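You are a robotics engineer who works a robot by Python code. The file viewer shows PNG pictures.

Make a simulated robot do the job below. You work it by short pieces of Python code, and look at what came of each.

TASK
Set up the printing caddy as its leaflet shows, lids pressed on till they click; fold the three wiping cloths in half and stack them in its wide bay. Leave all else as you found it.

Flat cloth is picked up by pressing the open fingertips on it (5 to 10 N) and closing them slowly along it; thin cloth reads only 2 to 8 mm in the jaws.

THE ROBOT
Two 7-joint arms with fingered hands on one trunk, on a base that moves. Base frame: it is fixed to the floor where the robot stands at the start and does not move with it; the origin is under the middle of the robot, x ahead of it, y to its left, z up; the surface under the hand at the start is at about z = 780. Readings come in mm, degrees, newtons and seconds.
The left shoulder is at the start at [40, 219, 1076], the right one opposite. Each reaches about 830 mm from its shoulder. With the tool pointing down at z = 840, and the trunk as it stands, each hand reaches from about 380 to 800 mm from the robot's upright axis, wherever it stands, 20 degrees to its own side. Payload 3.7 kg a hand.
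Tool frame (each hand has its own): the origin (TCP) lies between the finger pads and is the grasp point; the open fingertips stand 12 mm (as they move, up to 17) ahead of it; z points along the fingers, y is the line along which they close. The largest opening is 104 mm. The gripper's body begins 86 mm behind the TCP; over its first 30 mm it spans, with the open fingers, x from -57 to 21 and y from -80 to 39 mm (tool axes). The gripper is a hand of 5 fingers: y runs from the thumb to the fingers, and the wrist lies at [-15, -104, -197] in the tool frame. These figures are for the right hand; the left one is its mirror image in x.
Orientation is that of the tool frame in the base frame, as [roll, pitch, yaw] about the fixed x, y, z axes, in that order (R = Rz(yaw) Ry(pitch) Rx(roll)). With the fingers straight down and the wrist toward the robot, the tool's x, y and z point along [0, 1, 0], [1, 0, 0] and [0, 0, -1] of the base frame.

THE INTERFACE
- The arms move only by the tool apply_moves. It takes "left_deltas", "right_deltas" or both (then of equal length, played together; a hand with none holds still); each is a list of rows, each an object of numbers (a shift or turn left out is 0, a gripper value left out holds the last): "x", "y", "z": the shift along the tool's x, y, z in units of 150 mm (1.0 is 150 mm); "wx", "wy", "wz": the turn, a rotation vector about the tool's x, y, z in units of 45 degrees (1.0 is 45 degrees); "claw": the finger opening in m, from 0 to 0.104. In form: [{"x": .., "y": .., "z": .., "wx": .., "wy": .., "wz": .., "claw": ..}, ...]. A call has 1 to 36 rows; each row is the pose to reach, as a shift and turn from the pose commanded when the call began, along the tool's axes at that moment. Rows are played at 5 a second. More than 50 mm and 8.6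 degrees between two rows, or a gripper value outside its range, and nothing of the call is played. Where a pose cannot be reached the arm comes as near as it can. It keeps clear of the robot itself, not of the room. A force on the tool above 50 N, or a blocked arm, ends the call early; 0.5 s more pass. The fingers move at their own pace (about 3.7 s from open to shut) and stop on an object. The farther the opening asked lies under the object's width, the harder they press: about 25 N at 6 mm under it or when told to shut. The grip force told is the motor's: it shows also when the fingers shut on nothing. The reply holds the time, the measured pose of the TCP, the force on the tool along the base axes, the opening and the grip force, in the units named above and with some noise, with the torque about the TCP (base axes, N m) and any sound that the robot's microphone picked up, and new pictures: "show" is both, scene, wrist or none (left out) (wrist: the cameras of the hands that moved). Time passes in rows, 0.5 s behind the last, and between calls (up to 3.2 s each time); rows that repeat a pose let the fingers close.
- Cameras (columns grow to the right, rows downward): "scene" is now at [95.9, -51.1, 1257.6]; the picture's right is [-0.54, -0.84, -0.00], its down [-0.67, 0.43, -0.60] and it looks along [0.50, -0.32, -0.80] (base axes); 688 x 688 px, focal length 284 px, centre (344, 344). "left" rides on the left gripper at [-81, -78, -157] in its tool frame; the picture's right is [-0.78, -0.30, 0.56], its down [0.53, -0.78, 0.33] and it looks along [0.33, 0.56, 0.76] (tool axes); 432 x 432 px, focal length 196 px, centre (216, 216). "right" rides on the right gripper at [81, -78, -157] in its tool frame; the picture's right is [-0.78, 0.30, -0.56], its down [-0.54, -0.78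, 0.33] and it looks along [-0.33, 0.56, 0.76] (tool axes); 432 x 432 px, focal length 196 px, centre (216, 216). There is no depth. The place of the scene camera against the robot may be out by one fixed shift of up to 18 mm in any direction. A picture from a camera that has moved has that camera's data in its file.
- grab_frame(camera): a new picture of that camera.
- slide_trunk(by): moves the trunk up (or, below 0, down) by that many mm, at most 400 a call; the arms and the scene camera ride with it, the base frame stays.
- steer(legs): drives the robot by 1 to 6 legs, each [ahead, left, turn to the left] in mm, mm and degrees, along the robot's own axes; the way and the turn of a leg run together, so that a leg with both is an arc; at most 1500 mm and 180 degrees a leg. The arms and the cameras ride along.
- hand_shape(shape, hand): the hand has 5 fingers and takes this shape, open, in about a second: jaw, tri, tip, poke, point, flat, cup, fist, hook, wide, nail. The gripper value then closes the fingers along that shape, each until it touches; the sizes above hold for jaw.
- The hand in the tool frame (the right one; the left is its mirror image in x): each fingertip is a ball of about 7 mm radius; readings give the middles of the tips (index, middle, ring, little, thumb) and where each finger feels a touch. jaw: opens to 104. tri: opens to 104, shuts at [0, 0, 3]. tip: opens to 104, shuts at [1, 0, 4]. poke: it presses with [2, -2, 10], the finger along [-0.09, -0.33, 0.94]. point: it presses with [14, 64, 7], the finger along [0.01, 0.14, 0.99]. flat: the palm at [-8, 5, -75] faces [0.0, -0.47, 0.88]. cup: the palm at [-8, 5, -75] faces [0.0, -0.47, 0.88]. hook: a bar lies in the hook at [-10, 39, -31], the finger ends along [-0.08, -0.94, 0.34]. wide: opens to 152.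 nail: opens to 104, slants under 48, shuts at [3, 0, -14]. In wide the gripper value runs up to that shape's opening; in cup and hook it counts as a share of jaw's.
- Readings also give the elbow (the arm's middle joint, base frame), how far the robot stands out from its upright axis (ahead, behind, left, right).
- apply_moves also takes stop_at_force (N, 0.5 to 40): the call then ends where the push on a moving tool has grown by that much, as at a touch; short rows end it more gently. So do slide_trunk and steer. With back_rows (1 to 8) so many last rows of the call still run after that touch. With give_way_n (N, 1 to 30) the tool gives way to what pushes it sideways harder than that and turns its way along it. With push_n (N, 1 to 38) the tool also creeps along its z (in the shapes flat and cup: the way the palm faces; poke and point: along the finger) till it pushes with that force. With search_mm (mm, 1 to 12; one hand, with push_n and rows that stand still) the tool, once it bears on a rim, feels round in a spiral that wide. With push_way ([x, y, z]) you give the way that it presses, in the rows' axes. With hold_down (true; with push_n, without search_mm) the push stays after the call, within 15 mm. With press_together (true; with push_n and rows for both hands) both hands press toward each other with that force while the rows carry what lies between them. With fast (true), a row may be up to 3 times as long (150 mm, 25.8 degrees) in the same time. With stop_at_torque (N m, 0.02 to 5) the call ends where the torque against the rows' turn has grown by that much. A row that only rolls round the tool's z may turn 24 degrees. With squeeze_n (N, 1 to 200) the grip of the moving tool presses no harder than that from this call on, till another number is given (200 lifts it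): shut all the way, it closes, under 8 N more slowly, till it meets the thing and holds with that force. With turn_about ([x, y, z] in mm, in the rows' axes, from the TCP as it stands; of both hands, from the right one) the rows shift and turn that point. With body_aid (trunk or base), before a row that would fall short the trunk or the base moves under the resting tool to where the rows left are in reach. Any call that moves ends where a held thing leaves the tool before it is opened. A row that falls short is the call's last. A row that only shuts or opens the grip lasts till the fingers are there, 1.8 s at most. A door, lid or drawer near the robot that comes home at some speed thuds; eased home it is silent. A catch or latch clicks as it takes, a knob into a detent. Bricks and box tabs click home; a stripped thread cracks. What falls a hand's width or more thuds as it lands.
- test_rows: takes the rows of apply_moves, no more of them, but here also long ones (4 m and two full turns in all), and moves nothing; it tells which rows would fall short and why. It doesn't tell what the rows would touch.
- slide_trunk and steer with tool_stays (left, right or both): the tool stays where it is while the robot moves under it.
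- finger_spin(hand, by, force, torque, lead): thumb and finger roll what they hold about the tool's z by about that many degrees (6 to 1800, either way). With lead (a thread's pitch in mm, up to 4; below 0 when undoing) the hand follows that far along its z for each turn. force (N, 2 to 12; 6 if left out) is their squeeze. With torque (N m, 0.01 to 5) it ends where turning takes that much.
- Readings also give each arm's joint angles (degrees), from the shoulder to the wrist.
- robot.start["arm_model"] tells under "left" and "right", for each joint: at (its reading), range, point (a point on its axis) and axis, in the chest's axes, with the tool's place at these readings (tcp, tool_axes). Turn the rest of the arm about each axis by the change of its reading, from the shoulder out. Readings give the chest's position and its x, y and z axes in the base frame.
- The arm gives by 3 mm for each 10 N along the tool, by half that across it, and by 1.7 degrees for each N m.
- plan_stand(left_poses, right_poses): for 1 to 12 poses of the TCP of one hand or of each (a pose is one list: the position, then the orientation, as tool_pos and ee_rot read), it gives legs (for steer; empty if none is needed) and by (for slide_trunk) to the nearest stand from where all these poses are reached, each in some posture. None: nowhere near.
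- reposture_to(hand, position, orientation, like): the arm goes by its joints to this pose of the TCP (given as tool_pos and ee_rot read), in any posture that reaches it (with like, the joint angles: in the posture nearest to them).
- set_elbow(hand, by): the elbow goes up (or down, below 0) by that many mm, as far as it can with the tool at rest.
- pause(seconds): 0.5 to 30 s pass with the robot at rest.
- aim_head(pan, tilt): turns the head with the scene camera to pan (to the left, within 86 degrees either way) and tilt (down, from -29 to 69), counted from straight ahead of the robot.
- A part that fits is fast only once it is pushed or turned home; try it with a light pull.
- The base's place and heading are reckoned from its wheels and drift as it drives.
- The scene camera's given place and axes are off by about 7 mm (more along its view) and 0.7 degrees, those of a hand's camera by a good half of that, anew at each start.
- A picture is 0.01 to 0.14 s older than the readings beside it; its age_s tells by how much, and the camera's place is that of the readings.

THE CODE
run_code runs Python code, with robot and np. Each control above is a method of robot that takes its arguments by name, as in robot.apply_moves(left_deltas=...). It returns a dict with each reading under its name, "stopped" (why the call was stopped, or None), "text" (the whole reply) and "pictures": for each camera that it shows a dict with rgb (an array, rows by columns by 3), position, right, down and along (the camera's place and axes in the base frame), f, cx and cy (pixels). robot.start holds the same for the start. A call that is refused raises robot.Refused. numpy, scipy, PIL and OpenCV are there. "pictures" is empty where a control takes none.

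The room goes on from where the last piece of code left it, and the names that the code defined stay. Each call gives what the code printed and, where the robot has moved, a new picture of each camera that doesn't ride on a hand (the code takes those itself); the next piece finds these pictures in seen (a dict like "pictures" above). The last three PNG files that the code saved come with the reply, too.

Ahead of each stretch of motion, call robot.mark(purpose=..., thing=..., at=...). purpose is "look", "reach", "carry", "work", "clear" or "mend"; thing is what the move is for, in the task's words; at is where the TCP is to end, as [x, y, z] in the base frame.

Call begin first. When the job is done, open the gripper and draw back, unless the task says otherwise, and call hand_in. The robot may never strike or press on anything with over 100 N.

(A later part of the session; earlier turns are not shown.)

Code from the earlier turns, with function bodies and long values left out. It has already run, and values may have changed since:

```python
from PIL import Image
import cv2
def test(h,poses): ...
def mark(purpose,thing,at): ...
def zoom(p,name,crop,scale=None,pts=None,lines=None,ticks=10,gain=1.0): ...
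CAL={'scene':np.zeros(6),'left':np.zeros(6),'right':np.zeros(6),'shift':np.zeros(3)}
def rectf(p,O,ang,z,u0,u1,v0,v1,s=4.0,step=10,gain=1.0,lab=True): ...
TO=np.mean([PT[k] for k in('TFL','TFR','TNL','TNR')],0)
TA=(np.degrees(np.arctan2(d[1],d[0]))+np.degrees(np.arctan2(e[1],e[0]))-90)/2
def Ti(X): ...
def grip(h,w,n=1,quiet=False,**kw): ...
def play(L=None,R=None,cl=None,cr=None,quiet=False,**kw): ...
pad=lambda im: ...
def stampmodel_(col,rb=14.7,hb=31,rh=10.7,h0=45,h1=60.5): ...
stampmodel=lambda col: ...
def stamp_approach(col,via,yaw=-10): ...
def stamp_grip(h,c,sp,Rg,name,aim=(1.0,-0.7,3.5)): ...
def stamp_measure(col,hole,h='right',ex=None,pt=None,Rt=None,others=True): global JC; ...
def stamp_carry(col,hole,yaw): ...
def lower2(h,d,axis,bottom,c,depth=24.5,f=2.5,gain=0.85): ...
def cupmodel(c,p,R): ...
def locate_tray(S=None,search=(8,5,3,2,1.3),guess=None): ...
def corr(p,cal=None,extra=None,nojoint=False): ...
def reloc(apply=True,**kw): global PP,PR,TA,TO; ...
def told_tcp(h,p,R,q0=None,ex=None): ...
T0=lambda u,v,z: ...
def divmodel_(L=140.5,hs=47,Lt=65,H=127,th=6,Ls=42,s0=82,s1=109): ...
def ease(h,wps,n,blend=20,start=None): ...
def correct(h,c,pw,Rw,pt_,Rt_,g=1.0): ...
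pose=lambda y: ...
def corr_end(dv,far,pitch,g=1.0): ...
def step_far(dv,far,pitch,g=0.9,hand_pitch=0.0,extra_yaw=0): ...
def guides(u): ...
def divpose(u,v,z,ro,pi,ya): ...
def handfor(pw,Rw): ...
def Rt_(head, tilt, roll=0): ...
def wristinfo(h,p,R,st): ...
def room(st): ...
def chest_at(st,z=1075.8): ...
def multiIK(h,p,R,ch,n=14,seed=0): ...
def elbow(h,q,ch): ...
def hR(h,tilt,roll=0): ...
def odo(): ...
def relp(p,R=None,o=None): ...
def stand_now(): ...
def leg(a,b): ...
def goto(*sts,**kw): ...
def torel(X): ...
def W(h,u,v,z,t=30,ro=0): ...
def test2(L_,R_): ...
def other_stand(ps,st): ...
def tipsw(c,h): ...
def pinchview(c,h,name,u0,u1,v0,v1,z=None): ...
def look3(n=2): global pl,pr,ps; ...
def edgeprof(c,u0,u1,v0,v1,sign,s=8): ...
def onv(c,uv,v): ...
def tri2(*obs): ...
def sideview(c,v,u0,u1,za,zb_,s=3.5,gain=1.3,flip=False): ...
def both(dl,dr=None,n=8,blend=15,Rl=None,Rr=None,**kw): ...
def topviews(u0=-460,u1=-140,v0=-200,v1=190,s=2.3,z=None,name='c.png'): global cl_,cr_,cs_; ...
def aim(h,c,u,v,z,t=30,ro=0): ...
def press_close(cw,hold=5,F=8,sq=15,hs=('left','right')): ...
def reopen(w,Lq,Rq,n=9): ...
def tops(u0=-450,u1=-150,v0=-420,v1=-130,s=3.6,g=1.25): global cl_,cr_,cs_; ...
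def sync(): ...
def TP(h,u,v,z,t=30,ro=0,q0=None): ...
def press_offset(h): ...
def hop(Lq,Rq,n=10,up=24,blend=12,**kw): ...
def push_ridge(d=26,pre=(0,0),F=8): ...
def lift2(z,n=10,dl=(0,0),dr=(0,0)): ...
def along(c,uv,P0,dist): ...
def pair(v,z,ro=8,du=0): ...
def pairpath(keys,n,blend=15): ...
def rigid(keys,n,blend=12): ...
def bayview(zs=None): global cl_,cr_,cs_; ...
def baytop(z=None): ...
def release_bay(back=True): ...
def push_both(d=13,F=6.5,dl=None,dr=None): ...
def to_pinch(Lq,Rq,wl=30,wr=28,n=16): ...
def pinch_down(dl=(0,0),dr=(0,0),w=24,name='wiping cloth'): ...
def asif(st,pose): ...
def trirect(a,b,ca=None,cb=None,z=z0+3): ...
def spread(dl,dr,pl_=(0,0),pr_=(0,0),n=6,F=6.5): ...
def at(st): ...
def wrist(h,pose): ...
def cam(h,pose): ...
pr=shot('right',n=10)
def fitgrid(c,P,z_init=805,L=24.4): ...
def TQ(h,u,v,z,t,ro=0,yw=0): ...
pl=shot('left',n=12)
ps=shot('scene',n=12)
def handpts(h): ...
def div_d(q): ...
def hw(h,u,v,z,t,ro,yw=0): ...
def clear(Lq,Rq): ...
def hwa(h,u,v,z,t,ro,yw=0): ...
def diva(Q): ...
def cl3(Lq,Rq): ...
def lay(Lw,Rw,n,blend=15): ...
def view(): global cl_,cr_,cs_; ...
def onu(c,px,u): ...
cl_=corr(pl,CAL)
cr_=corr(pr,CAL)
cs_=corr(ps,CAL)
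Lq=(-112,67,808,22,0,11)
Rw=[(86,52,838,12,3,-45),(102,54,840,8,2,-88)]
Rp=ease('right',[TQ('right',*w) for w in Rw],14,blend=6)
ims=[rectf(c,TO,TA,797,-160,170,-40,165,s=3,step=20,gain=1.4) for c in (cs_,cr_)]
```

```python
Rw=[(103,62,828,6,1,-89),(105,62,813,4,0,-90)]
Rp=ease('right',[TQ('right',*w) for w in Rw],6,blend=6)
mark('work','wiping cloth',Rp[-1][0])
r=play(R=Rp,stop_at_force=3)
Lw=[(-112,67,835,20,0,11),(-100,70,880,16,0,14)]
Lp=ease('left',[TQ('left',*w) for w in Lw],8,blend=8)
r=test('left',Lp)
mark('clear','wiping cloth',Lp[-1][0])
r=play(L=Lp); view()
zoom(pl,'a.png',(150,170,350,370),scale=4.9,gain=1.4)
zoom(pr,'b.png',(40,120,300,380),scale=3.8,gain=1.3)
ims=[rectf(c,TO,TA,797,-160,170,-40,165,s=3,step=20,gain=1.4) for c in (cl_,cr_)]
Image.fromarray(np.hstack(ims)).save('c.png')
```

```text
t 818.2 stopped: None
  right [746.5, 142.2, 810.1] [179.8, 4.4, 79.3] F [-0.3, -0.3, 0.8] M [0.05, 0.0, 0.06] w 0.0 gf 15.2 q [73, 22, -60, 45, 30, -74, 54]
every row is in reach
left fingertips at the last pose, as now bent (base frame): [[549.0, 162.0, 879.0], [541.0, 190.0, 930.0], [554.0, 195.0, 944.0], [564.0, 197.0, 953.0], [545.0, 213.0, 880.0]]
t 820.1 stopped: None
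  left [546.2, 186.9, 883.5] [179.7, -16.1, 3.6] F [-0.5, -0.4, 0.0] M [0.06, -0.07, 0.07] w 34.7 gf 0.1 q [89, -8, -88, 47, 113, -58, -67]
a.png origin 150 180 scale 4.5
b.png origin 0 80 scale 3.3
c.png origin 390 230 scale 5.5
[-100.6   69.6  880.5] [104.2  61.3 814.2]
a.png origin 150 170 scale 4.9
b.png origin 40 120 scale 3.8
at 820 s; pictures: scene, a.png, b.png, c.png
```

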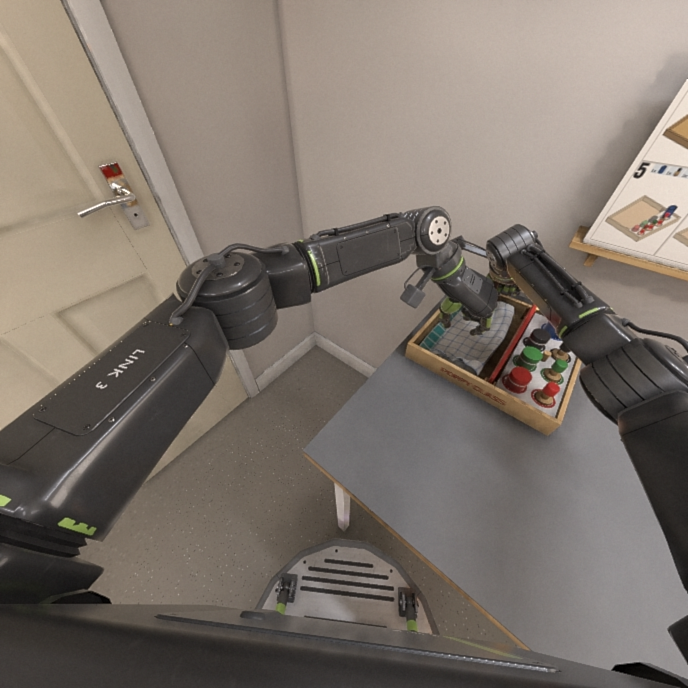

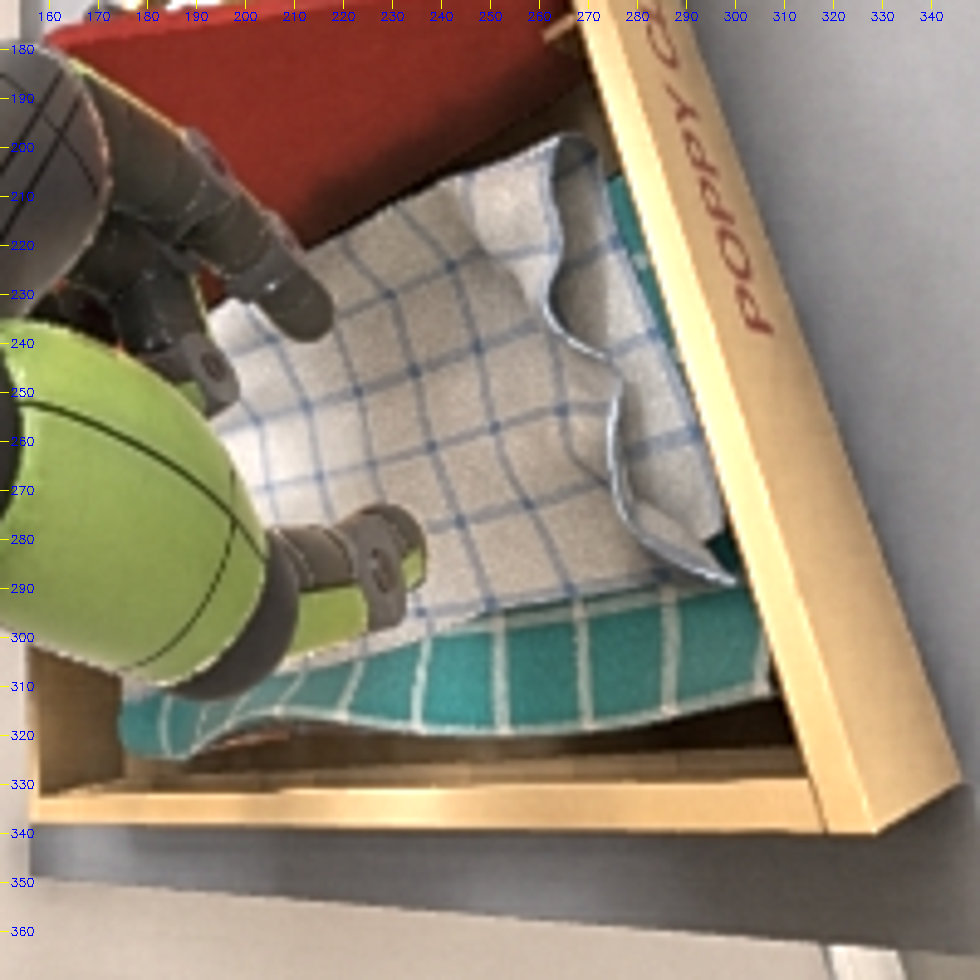

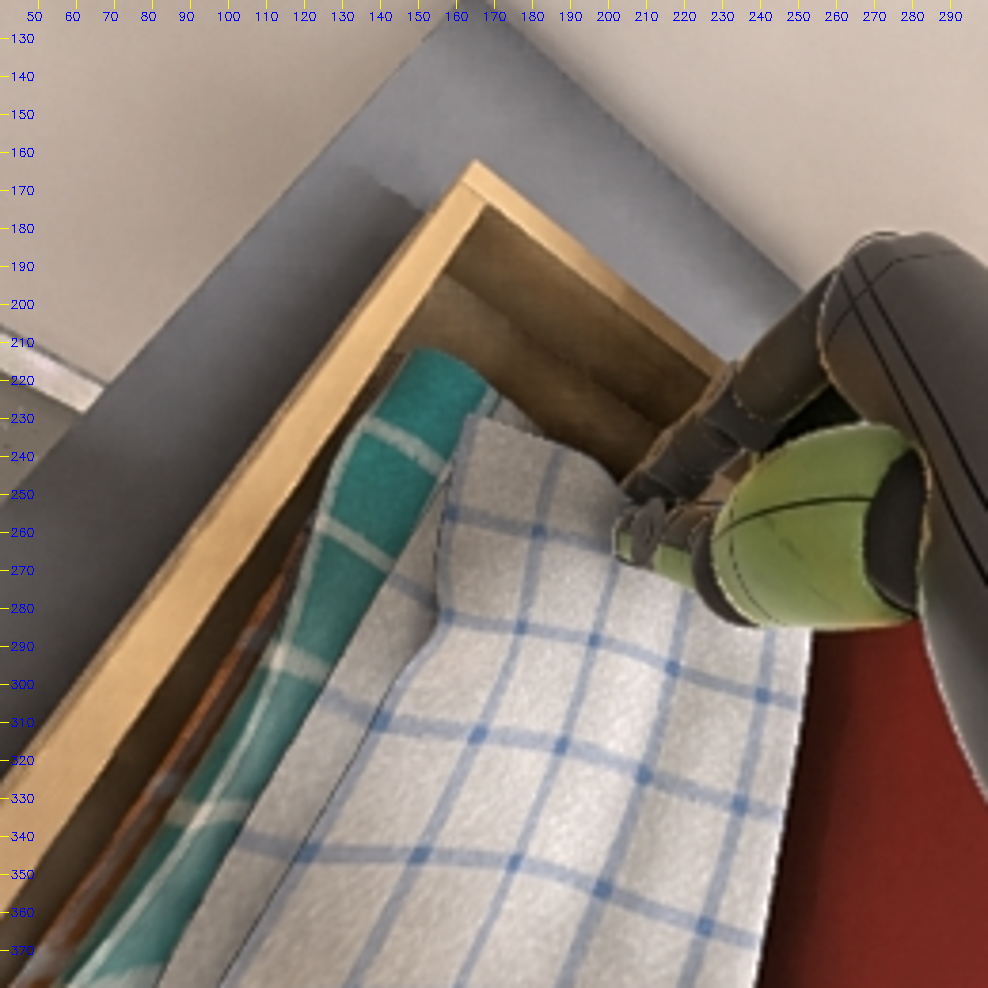

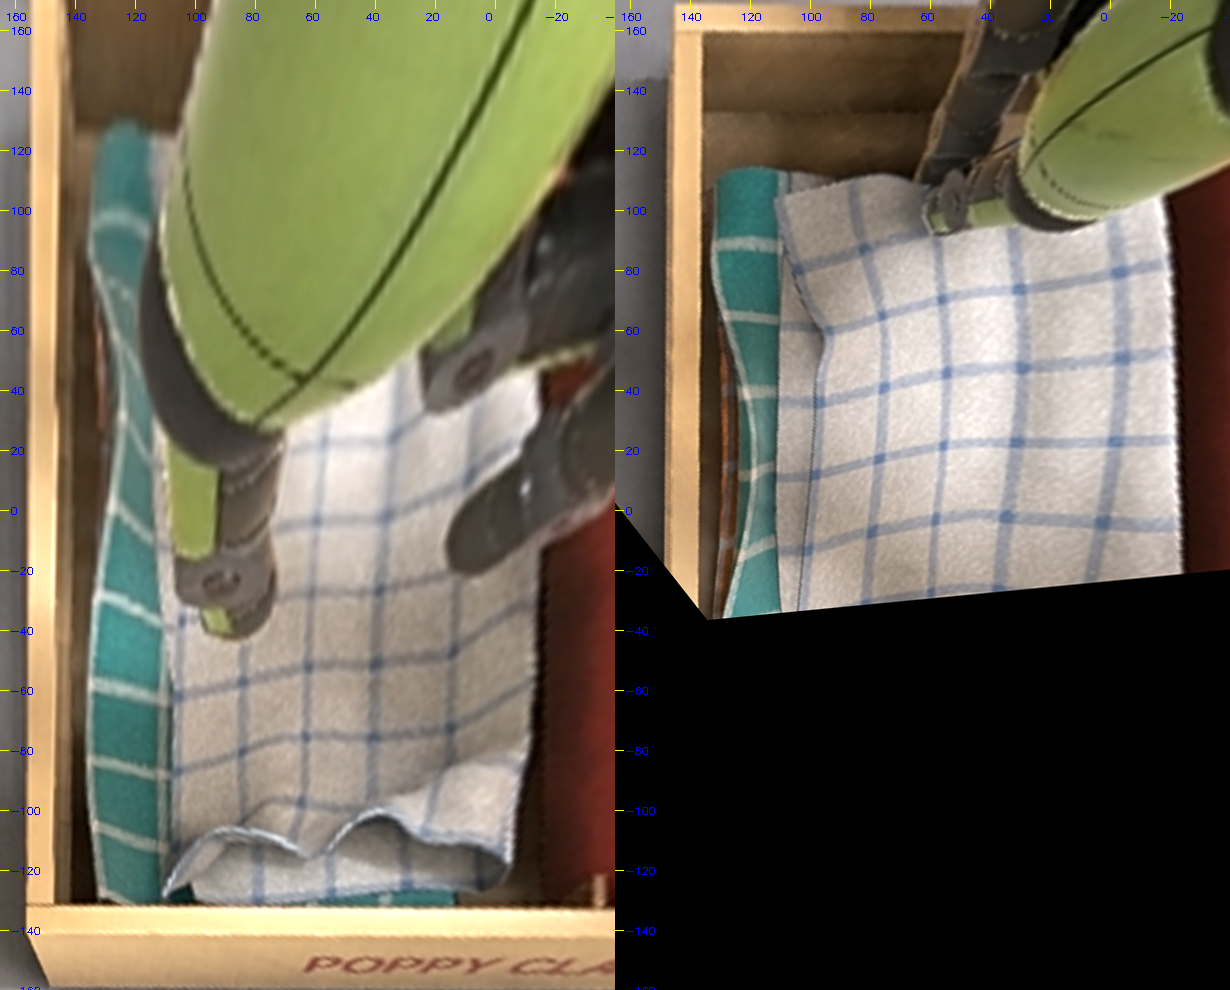

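```python
look3(8); cl_=corr(pl,CAL); cr_=corr(pr,CAL); cs_=corr(ps,CAL)
zoom(pl,'a.png',(225,185,325,310),scale=7.8,gain=1.4)
zoom(ps,'c.png',(410,320,500,385),scale=11,gain=1.6)
```

```text
a.png origin 225 185 scale 7.8
c.png origin 410 320 scale 11
at 820 s; pictures: b.png, a.png, c.png
```

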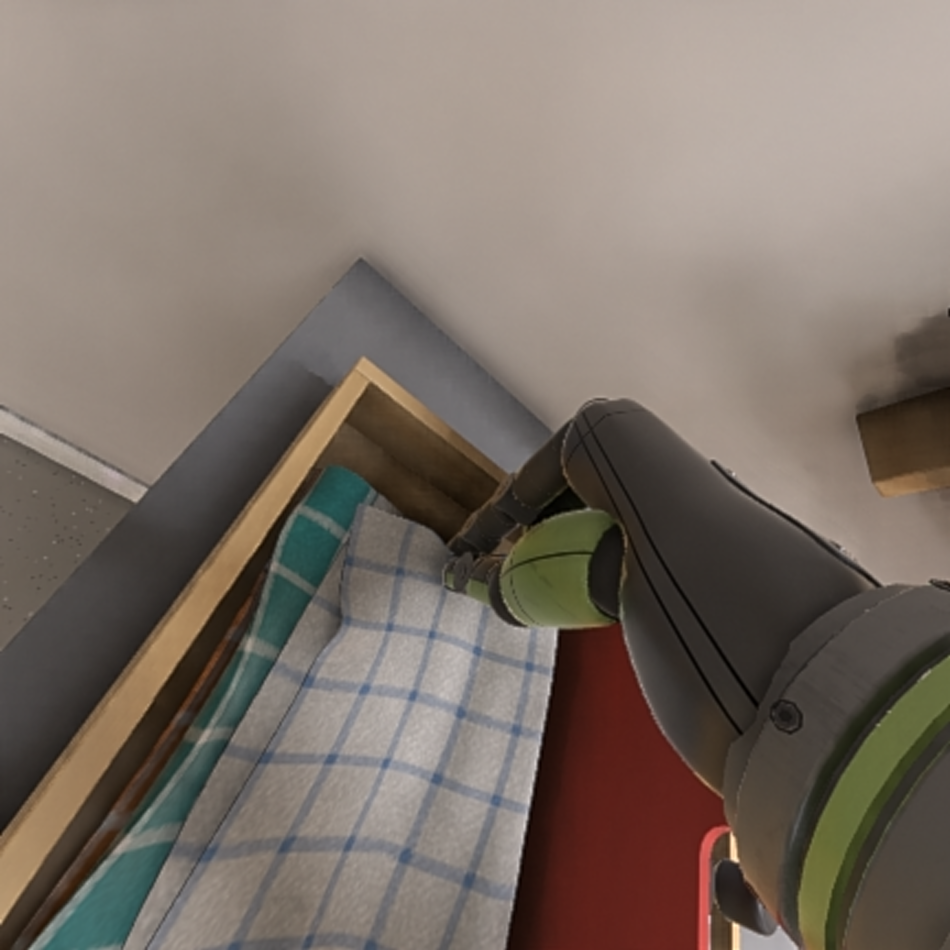

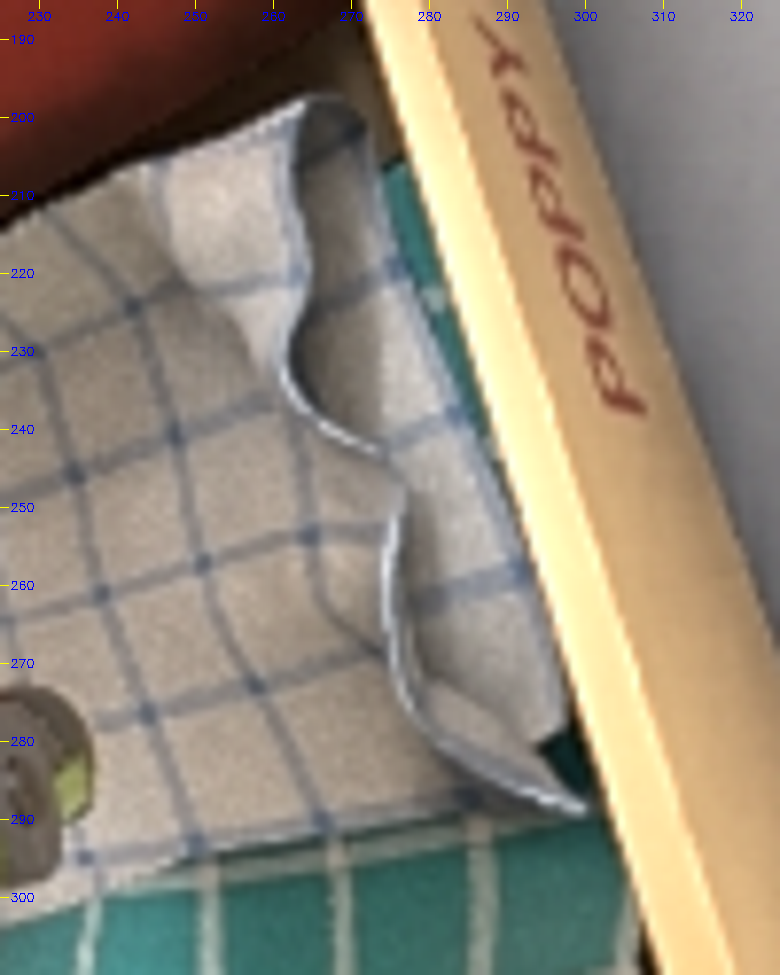

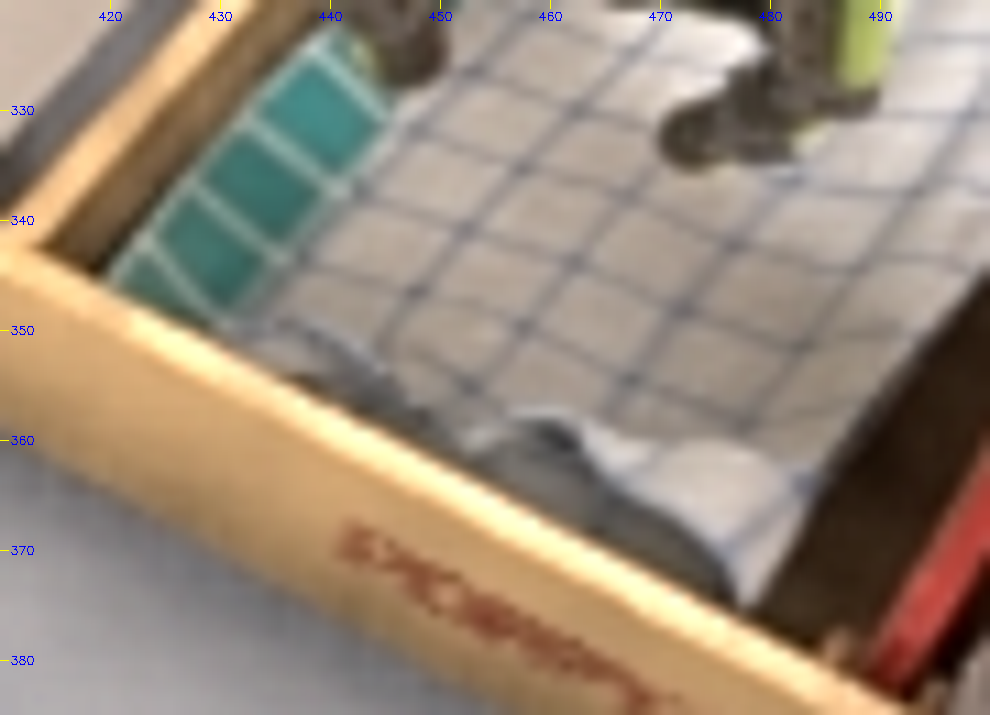

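```python
print(tri2((cl_,(262,233)),(cs_,(459,357))),tri2((cl_,(277,273)),(cs_,(438,349))),tri2((cl_,(265,198)),(cs_,(477,373))))
Lw=[(-97,66,835,11,0,8),(-101,65,813,9,0,6),(-121,65,809.5,7,0,4)]
Lp=ease('left',[TQ('left',*w) for w in Lw],10,blend=6)
r=test('left',Lp)
```

```text
(array([-115.8,   46.5,  820.9]), [np.float64(0.7), np.float64(0.4)]) (array([-118.6,   91.6,  816.7]), [np.float64(0.8), np.float64(0.4)]) (array([-124.9,    2.4,  811.2]), [np.float64(1.6), np.float64(1.0)])
IK residual 6.250457784579819
left hand would fall short: row 7 (row 7: joint 2 at its end (1 is at the shoulder); short by 8.0 mm and 1.0 degrees; another posture of the arm reaches the last pose; with body_aid the robot looks for a place from which the rows are in reach)
left fingertips at the last pose, as now bent (base frame): [[523.0, 161.0, 808.0], [528.0, 189.0, 860.0], [543.0, 191.0, 871.0], [555.0, 191.0, 878.0], [528.0, 212.0, 809.0]]
at 820 s; pictures: scene
```

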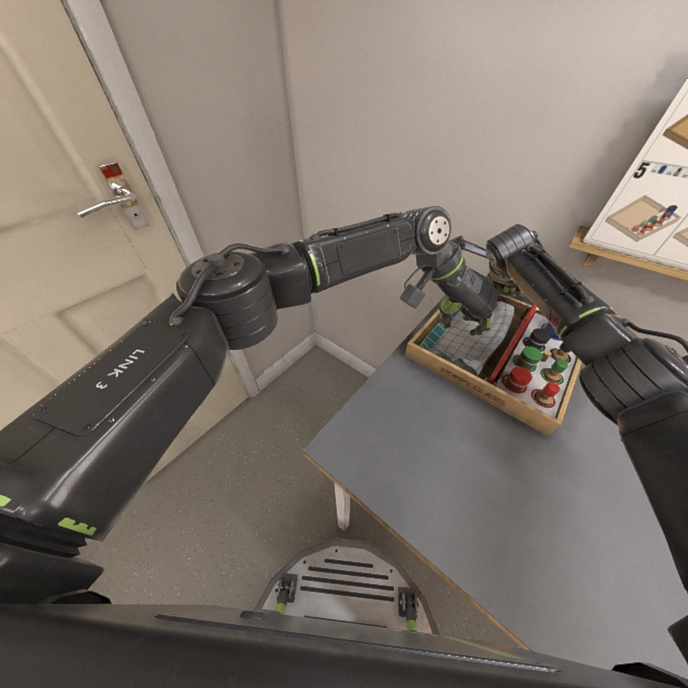

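```python
Lw=[(-97,67,838,16,0,12),(-100,67,813,15,0,11),(-122,67,809.5,10,0,7)]
Lp=ease('left',[TQ('left',*w) for w in Lw],11,blend=6)
r=test('left',Lp)
if 'every row is in reach' in r['text']:
    mark('work','wiping cloth',Lp[-1][0])
    r=play(L=Lp,stop_at_force=4)
    if r['stopped'] is None:
        r=play(L=ease('left',[TQ('left',-122.5,67,799,10,0,7)],4),stop_at_force=3)
    view()
    zoom(pl,'a.png',(150,170,320,340),scale=5.8,gain=1.5)
    print([np.round(Ti(x),1) for x in tipsw(cl_,'left')])
```

```text
every row is in reach
left fingertips at the last pose, as now bent (base frame): [[524.0, 163.0, 808.0], [525.0, 191.0, 860.0], [539.0, 195.0, 872.0], [550.0, 195.0, 880.0], [526.0, 214.0, 809.0]]
t 824.2 stopped: None
  left [524.3, 188.5, 812.3] [179.9, -10.2, -3.1] F [2.0, -0.4, 0.3] M [0.02, -0.04, 0.07] w 34.9 gf 0.1 q [81, -12, -88, 38, 114, -64, -79]
t 825.4 stopped: stopped in row 3 (left hand): the force on the tool changed by as much as was asked; the commanded pose now lies on the row's line, as far along as the tool got
  left [524.6, 187.3, 810.4] [179.9, -10.2, -3.2] F [0.8, -0.3, 2.6] M [0.08, -0.06, 0.07] w 35.0 gf 0.1 q [81, -12, -87, 37, 114, -65, -79]
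a.png origin 150 180 scale 4.5
b.png origin 0 80 scale 3.3
c.png origin 390 230 scale 5.5
[-122.4   66.5  807.5] [104.   61.4 814.1]
a.png origin 150 170 scale 5.8
[array([-118.1,   41.8,  803.8]), array([-125.5,   92. ,  804.3])]
at 825 s; pictures: scene, b.png, c.png, a.png
```

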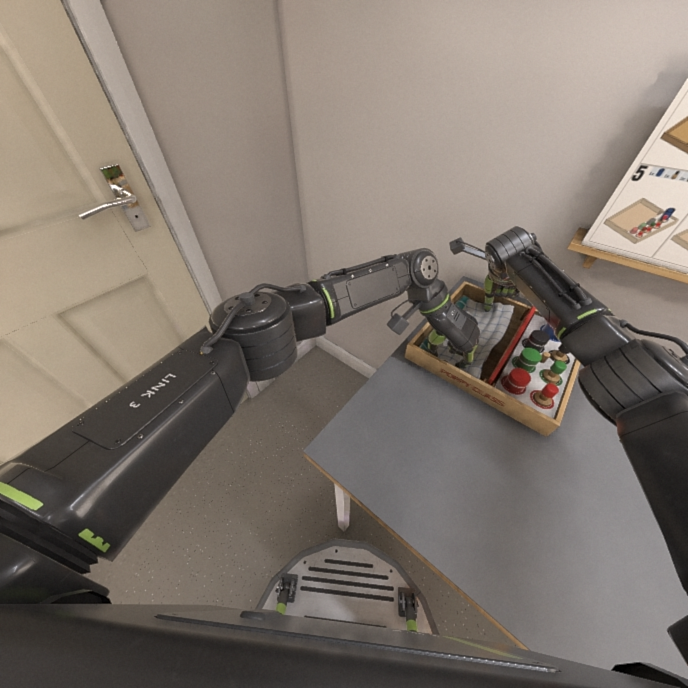

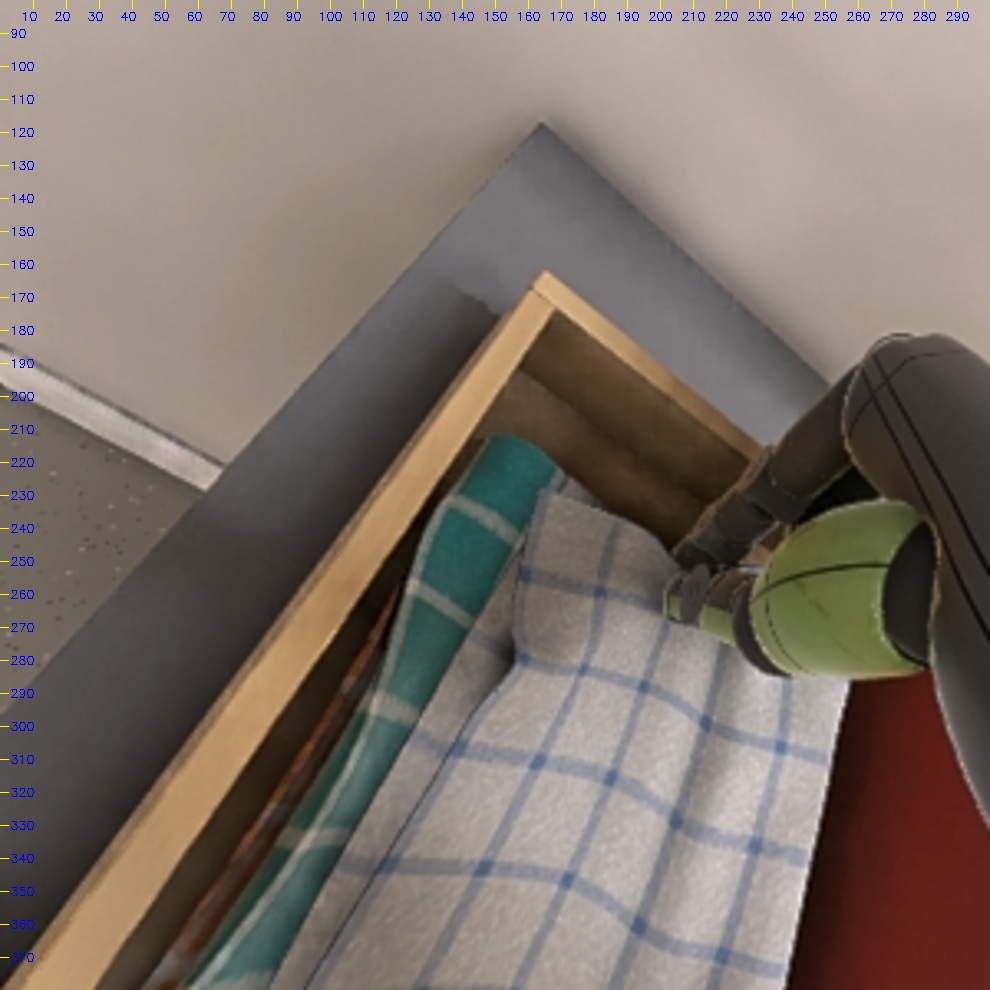

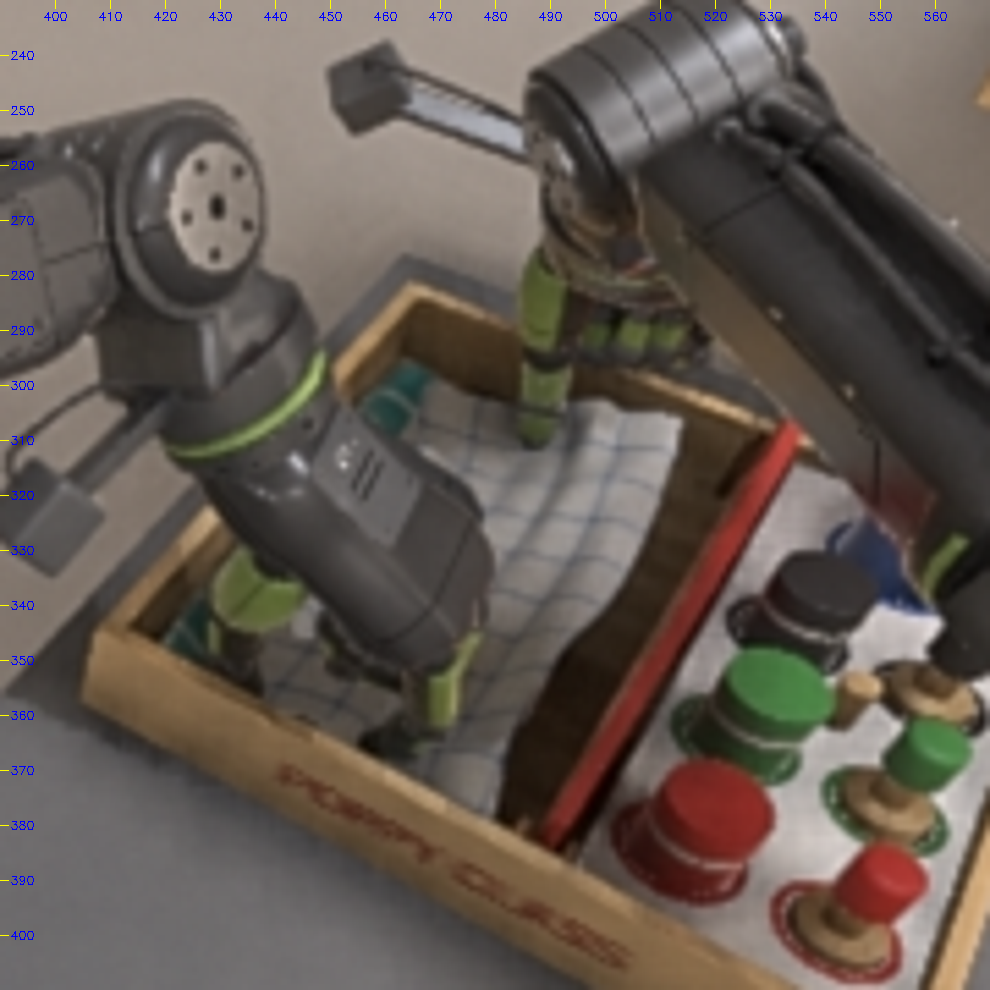

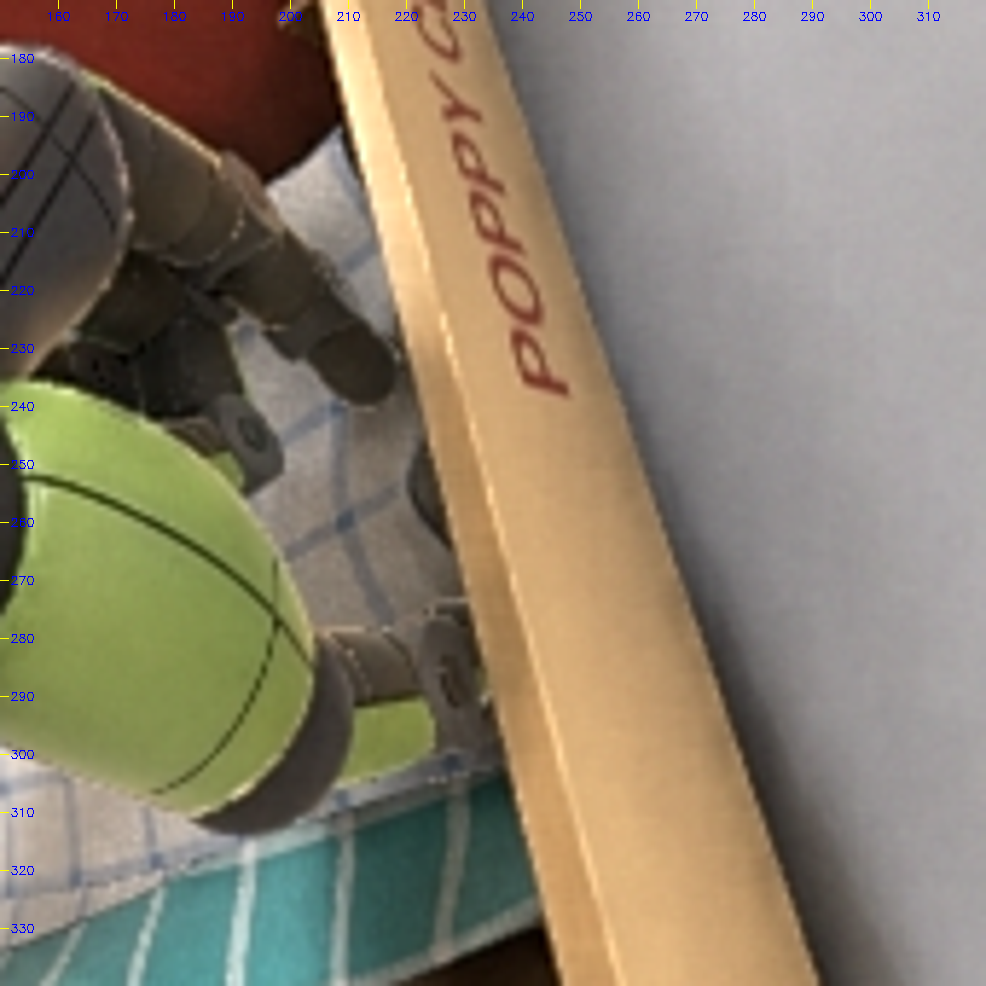

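```python
Lw=[(-121.5,67,815,10,0,7),(-119,67,838,11,0,8),(-108,70,885,13,0,14)]
Rw=[(111,62,821,4,0,-90),(111,62,845,4,0,-90),(90,62,895,4,0,-90)]
Lp,Rp=lay(Lw,Rw,10,blend=5)
r=test2(Lp,Rp)
if 'every row is in reach' in r['text']:
    mark('clear','wiping cloth',Rp[-1][0])
    grip('right',15,quiet=True)
    Lp,Rp=lay(Lw,Rw,10,blend=5)
    r=play(L=Lp,R=Rp); view()
    zoom(pl,'a.png',(150,170,350,370),scale=4.9,gain=1.4)
    zoom(pr,'b.png',(80,170,340,430),scale=3.8,gain=1.3)
    ims=[rectf(c,TO,TA,797,-160,170,-40,165,s=3,step=20,gain=1.4) for c in (cl_,cr_)]
    Image.fromarray(np.hstack(ims)).save('c.png')
```

```text
every row is in reach
left fingertips at the last pose, as now bent (base frame): [[541.0, 165.0, 883.0], [536.0, 193.0, 934.0], [549.0, 198.0, 947.0], [559.0, 199.0, 955.0], [537.0, 216.0, 883.0]]
right fingertips at the last pose, as now bent (base frame): [[735.0, 147.0, 888.0], [729.0, 141.0, 952.0], [724.0, 127.0, 960.0], [720.0, 116.0, 965.0], [725.0, 144.0, 888.0]]
t 829.3 stopped: None
  left [537.7, 189.5, 886.9] [179.8, -13.3, 3.9] F [0.1, -0.4, -0.2] M [0.05, 0.0, 0.02] w 34.2 gf 0.1 q [88, -8, -85, 47, 111, -62, -65]
  right [732.0, 145.3, 892.3] [179.8, 4.3, 79.1] F [-0.2, 0.1, 0.1] M [-0.02, -0.05, -0.01] w 17.0 gf 0.1 q [77, 25, -58, 54, 31, -86, 53]
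a.png origin 150 180 scale 4.5
b.png origin 0 80 scale 3.3
c.png origin 390 230 scale 5.5
[-109.3   70.7  883.9] [ 88.7  61.2 896.3]
a.png origin 150 170 scale 4.9
b.png origin 80 170 scale 3.8
at 829 s; pictures: scene, a.png, b.png, c.png
```

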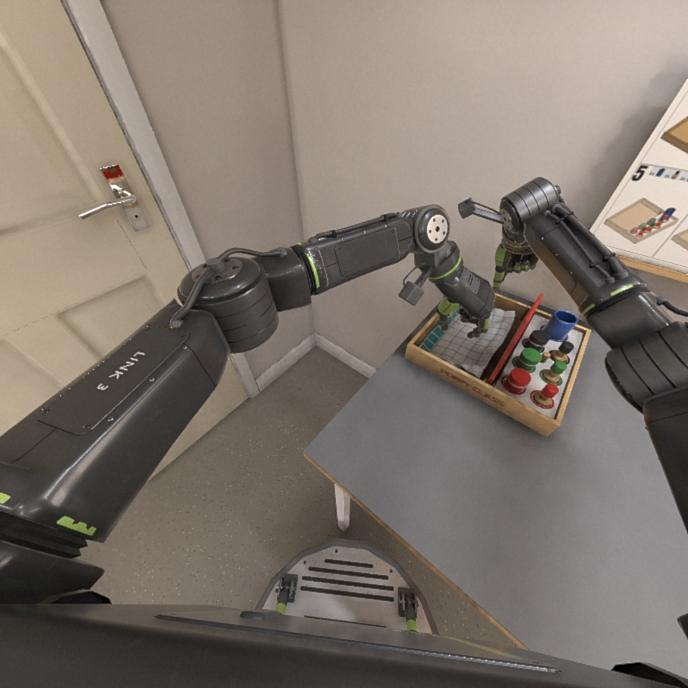

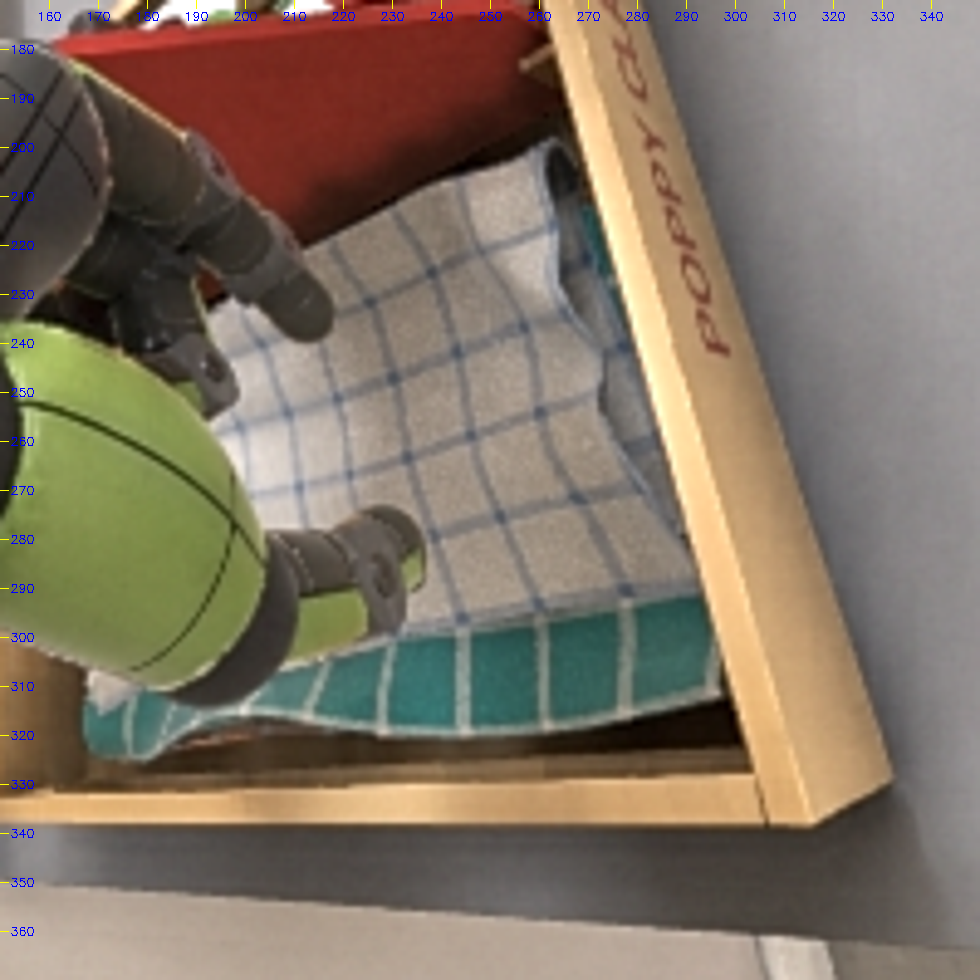

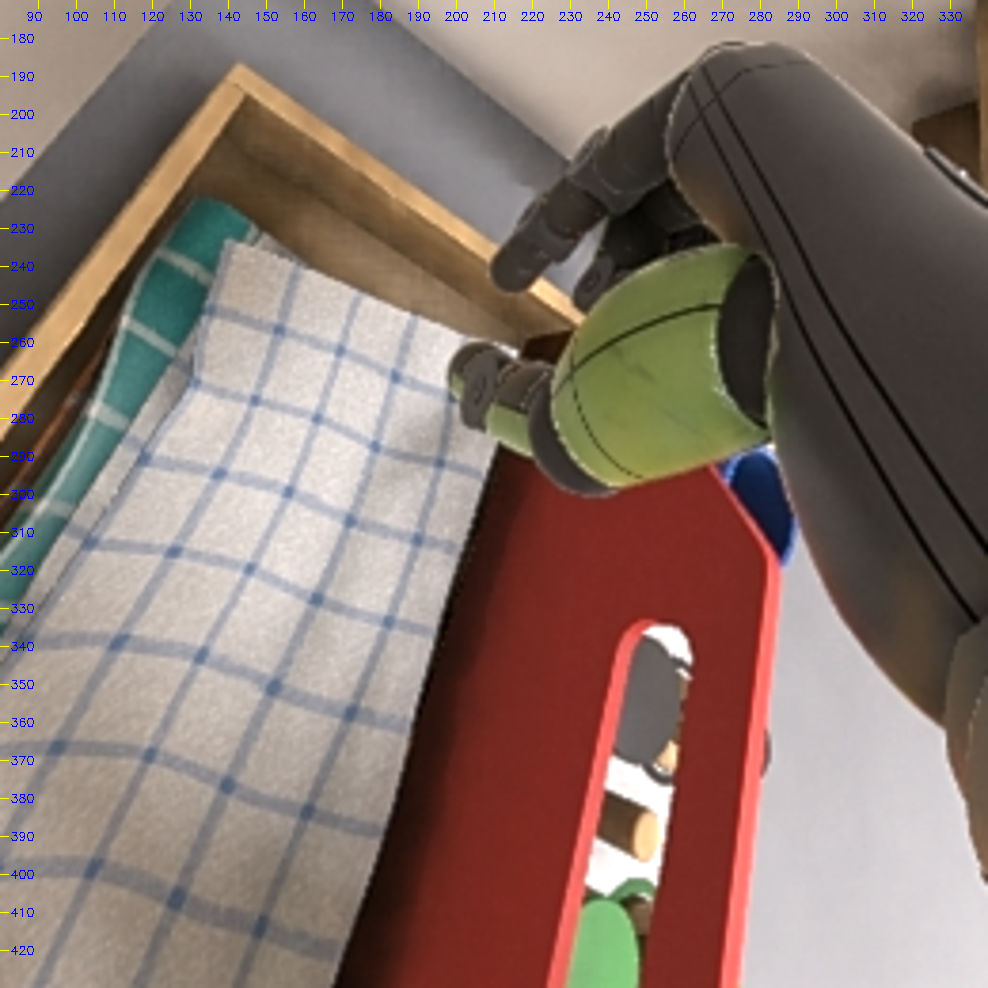

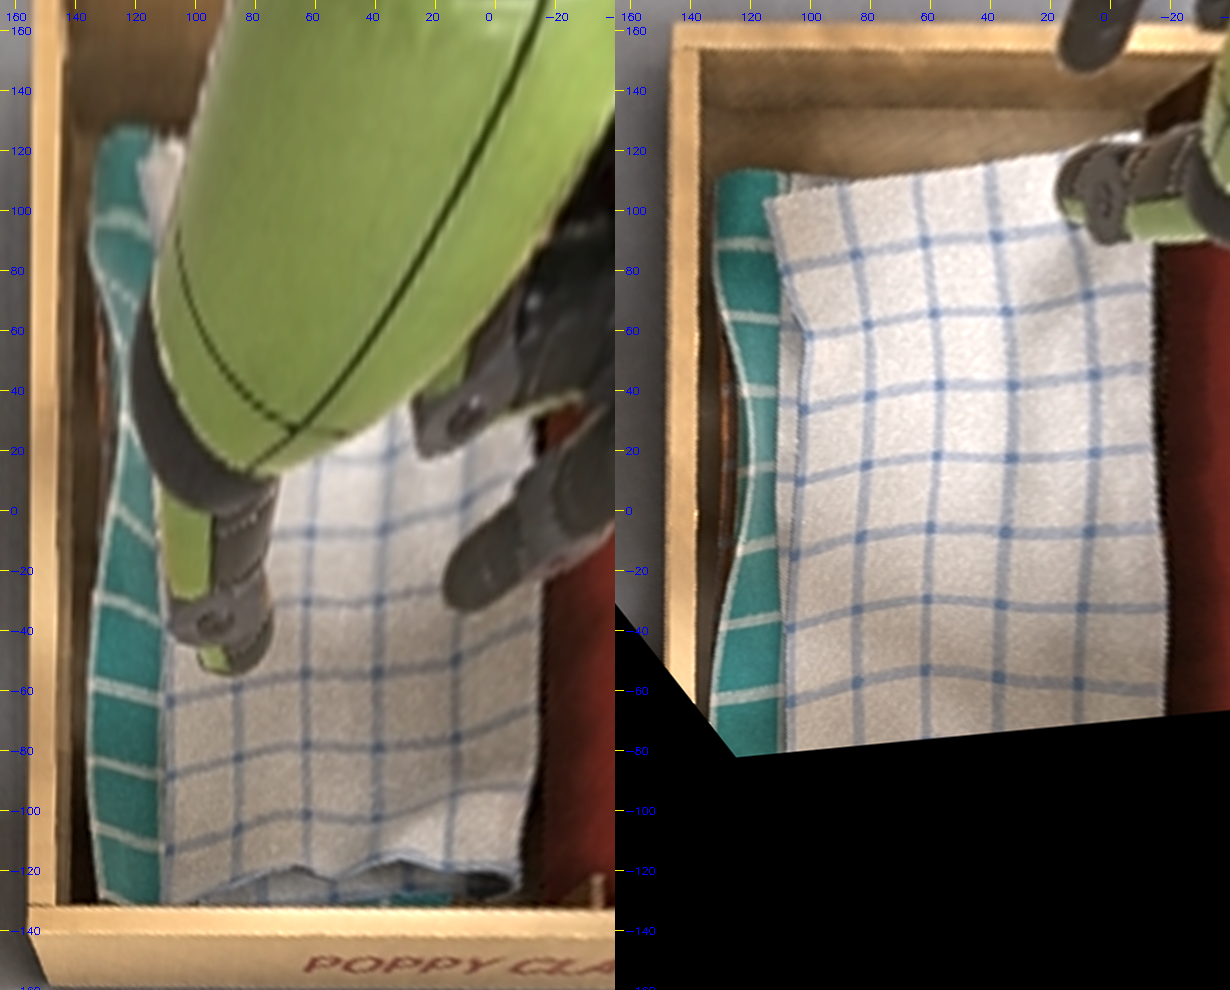

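```python
Lw=[(-135,85,925,14,0,25),(-250,150,975,15,0,50)]
Rw=[(70,56,945,4,0,-90),(-25,30,975,4,0,-90)]
for k in np.linspace(0,1,4):
    a=np.array(Lw[0])*(1-k)+np.array(Lw[1])*k; b=np.array(Rw[0])*(1-k)+np.array(Rw[1])*k; print(np.round(cl3(tuple(a),tuple(b))))
Lp,Rp=lay(Lw,Rw,12,blend=20)
r=test2(Lp,Rp)
if 'every row is in reach' in r['text']:
    mark('clear','wiping cloth',Rp[-1][0])
    r=play(L=Lp,R=Rp,cl=[36]*3+[104]*9,cr=[17]*4+[104]*8); view()
    Image.fromarray(cv2.resize(pr['rgb'],None,fx=2.3,fy=2.3,interpolation=cv2.INTER_CUBIC)).save('b.png')
    zoom(ps,'a.png',(395,260,605,440),scale=4.7,gain=1.1)
    ims=[rectf(c,TO,TA,797,-160,170,-40,165,s=3,step=20,gain=1.3) for c in (cs_,cr_)]
    Image.fromarray(np.hstack(ims)).save('c.png')
```

```text
[114.  72.  74.]
[168.  68.  82.]
[226.  65.  86.]
[285.  65.  92.]
every row is in reach
left fingertips at the last pose, as now bent (base frame): [[428.0, 275.0, 972.0], [407.0, 294.0, 1024.0], [414.0, 305.0, 1036.0], [420.0, 312.0, 1045.0], [396.0, 314.0, 973.0]]
right fingertips at the last pose, as now bent (base frame): [[629.0, 133.0, 969.0], [609.0, 132.0, 1020.0], [603.0, 117.0, 1029.0], [599.0, 106.0, 1036.0], [598.0, 139.0, 970.0]]
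t 832.3 stopped: None
  left [411.3, 293.5, 976.3] [179.8, -15.2, 39.6] F [0.1, -0.2, -0.2] M [0.02, 0.0, 0.03] w 93.8 gf 0.1 q [113, 25, -100, 106, 90, -49, 8]
  right [614.0, 135.2, 972.2] [179.9, 4.0, 78.9] F [0.0, -0.1, 0.3] M [0.03, 0.0, 0.02] w 103.5 gf 0.0 q [77, 35, -54, 90, 38, -112, 64]
a.png origin 150 180 scale 4.5
b.png origin 0 80 scale 3.3
c.png origin 390 230 scale 5.5
[-251.4  150.7  974. ] [-26.4  29.2 975.7]
a.png origin 395 260 scale 4.7
at 840 s; pictures: scene, b.png, a.png, c.png
```

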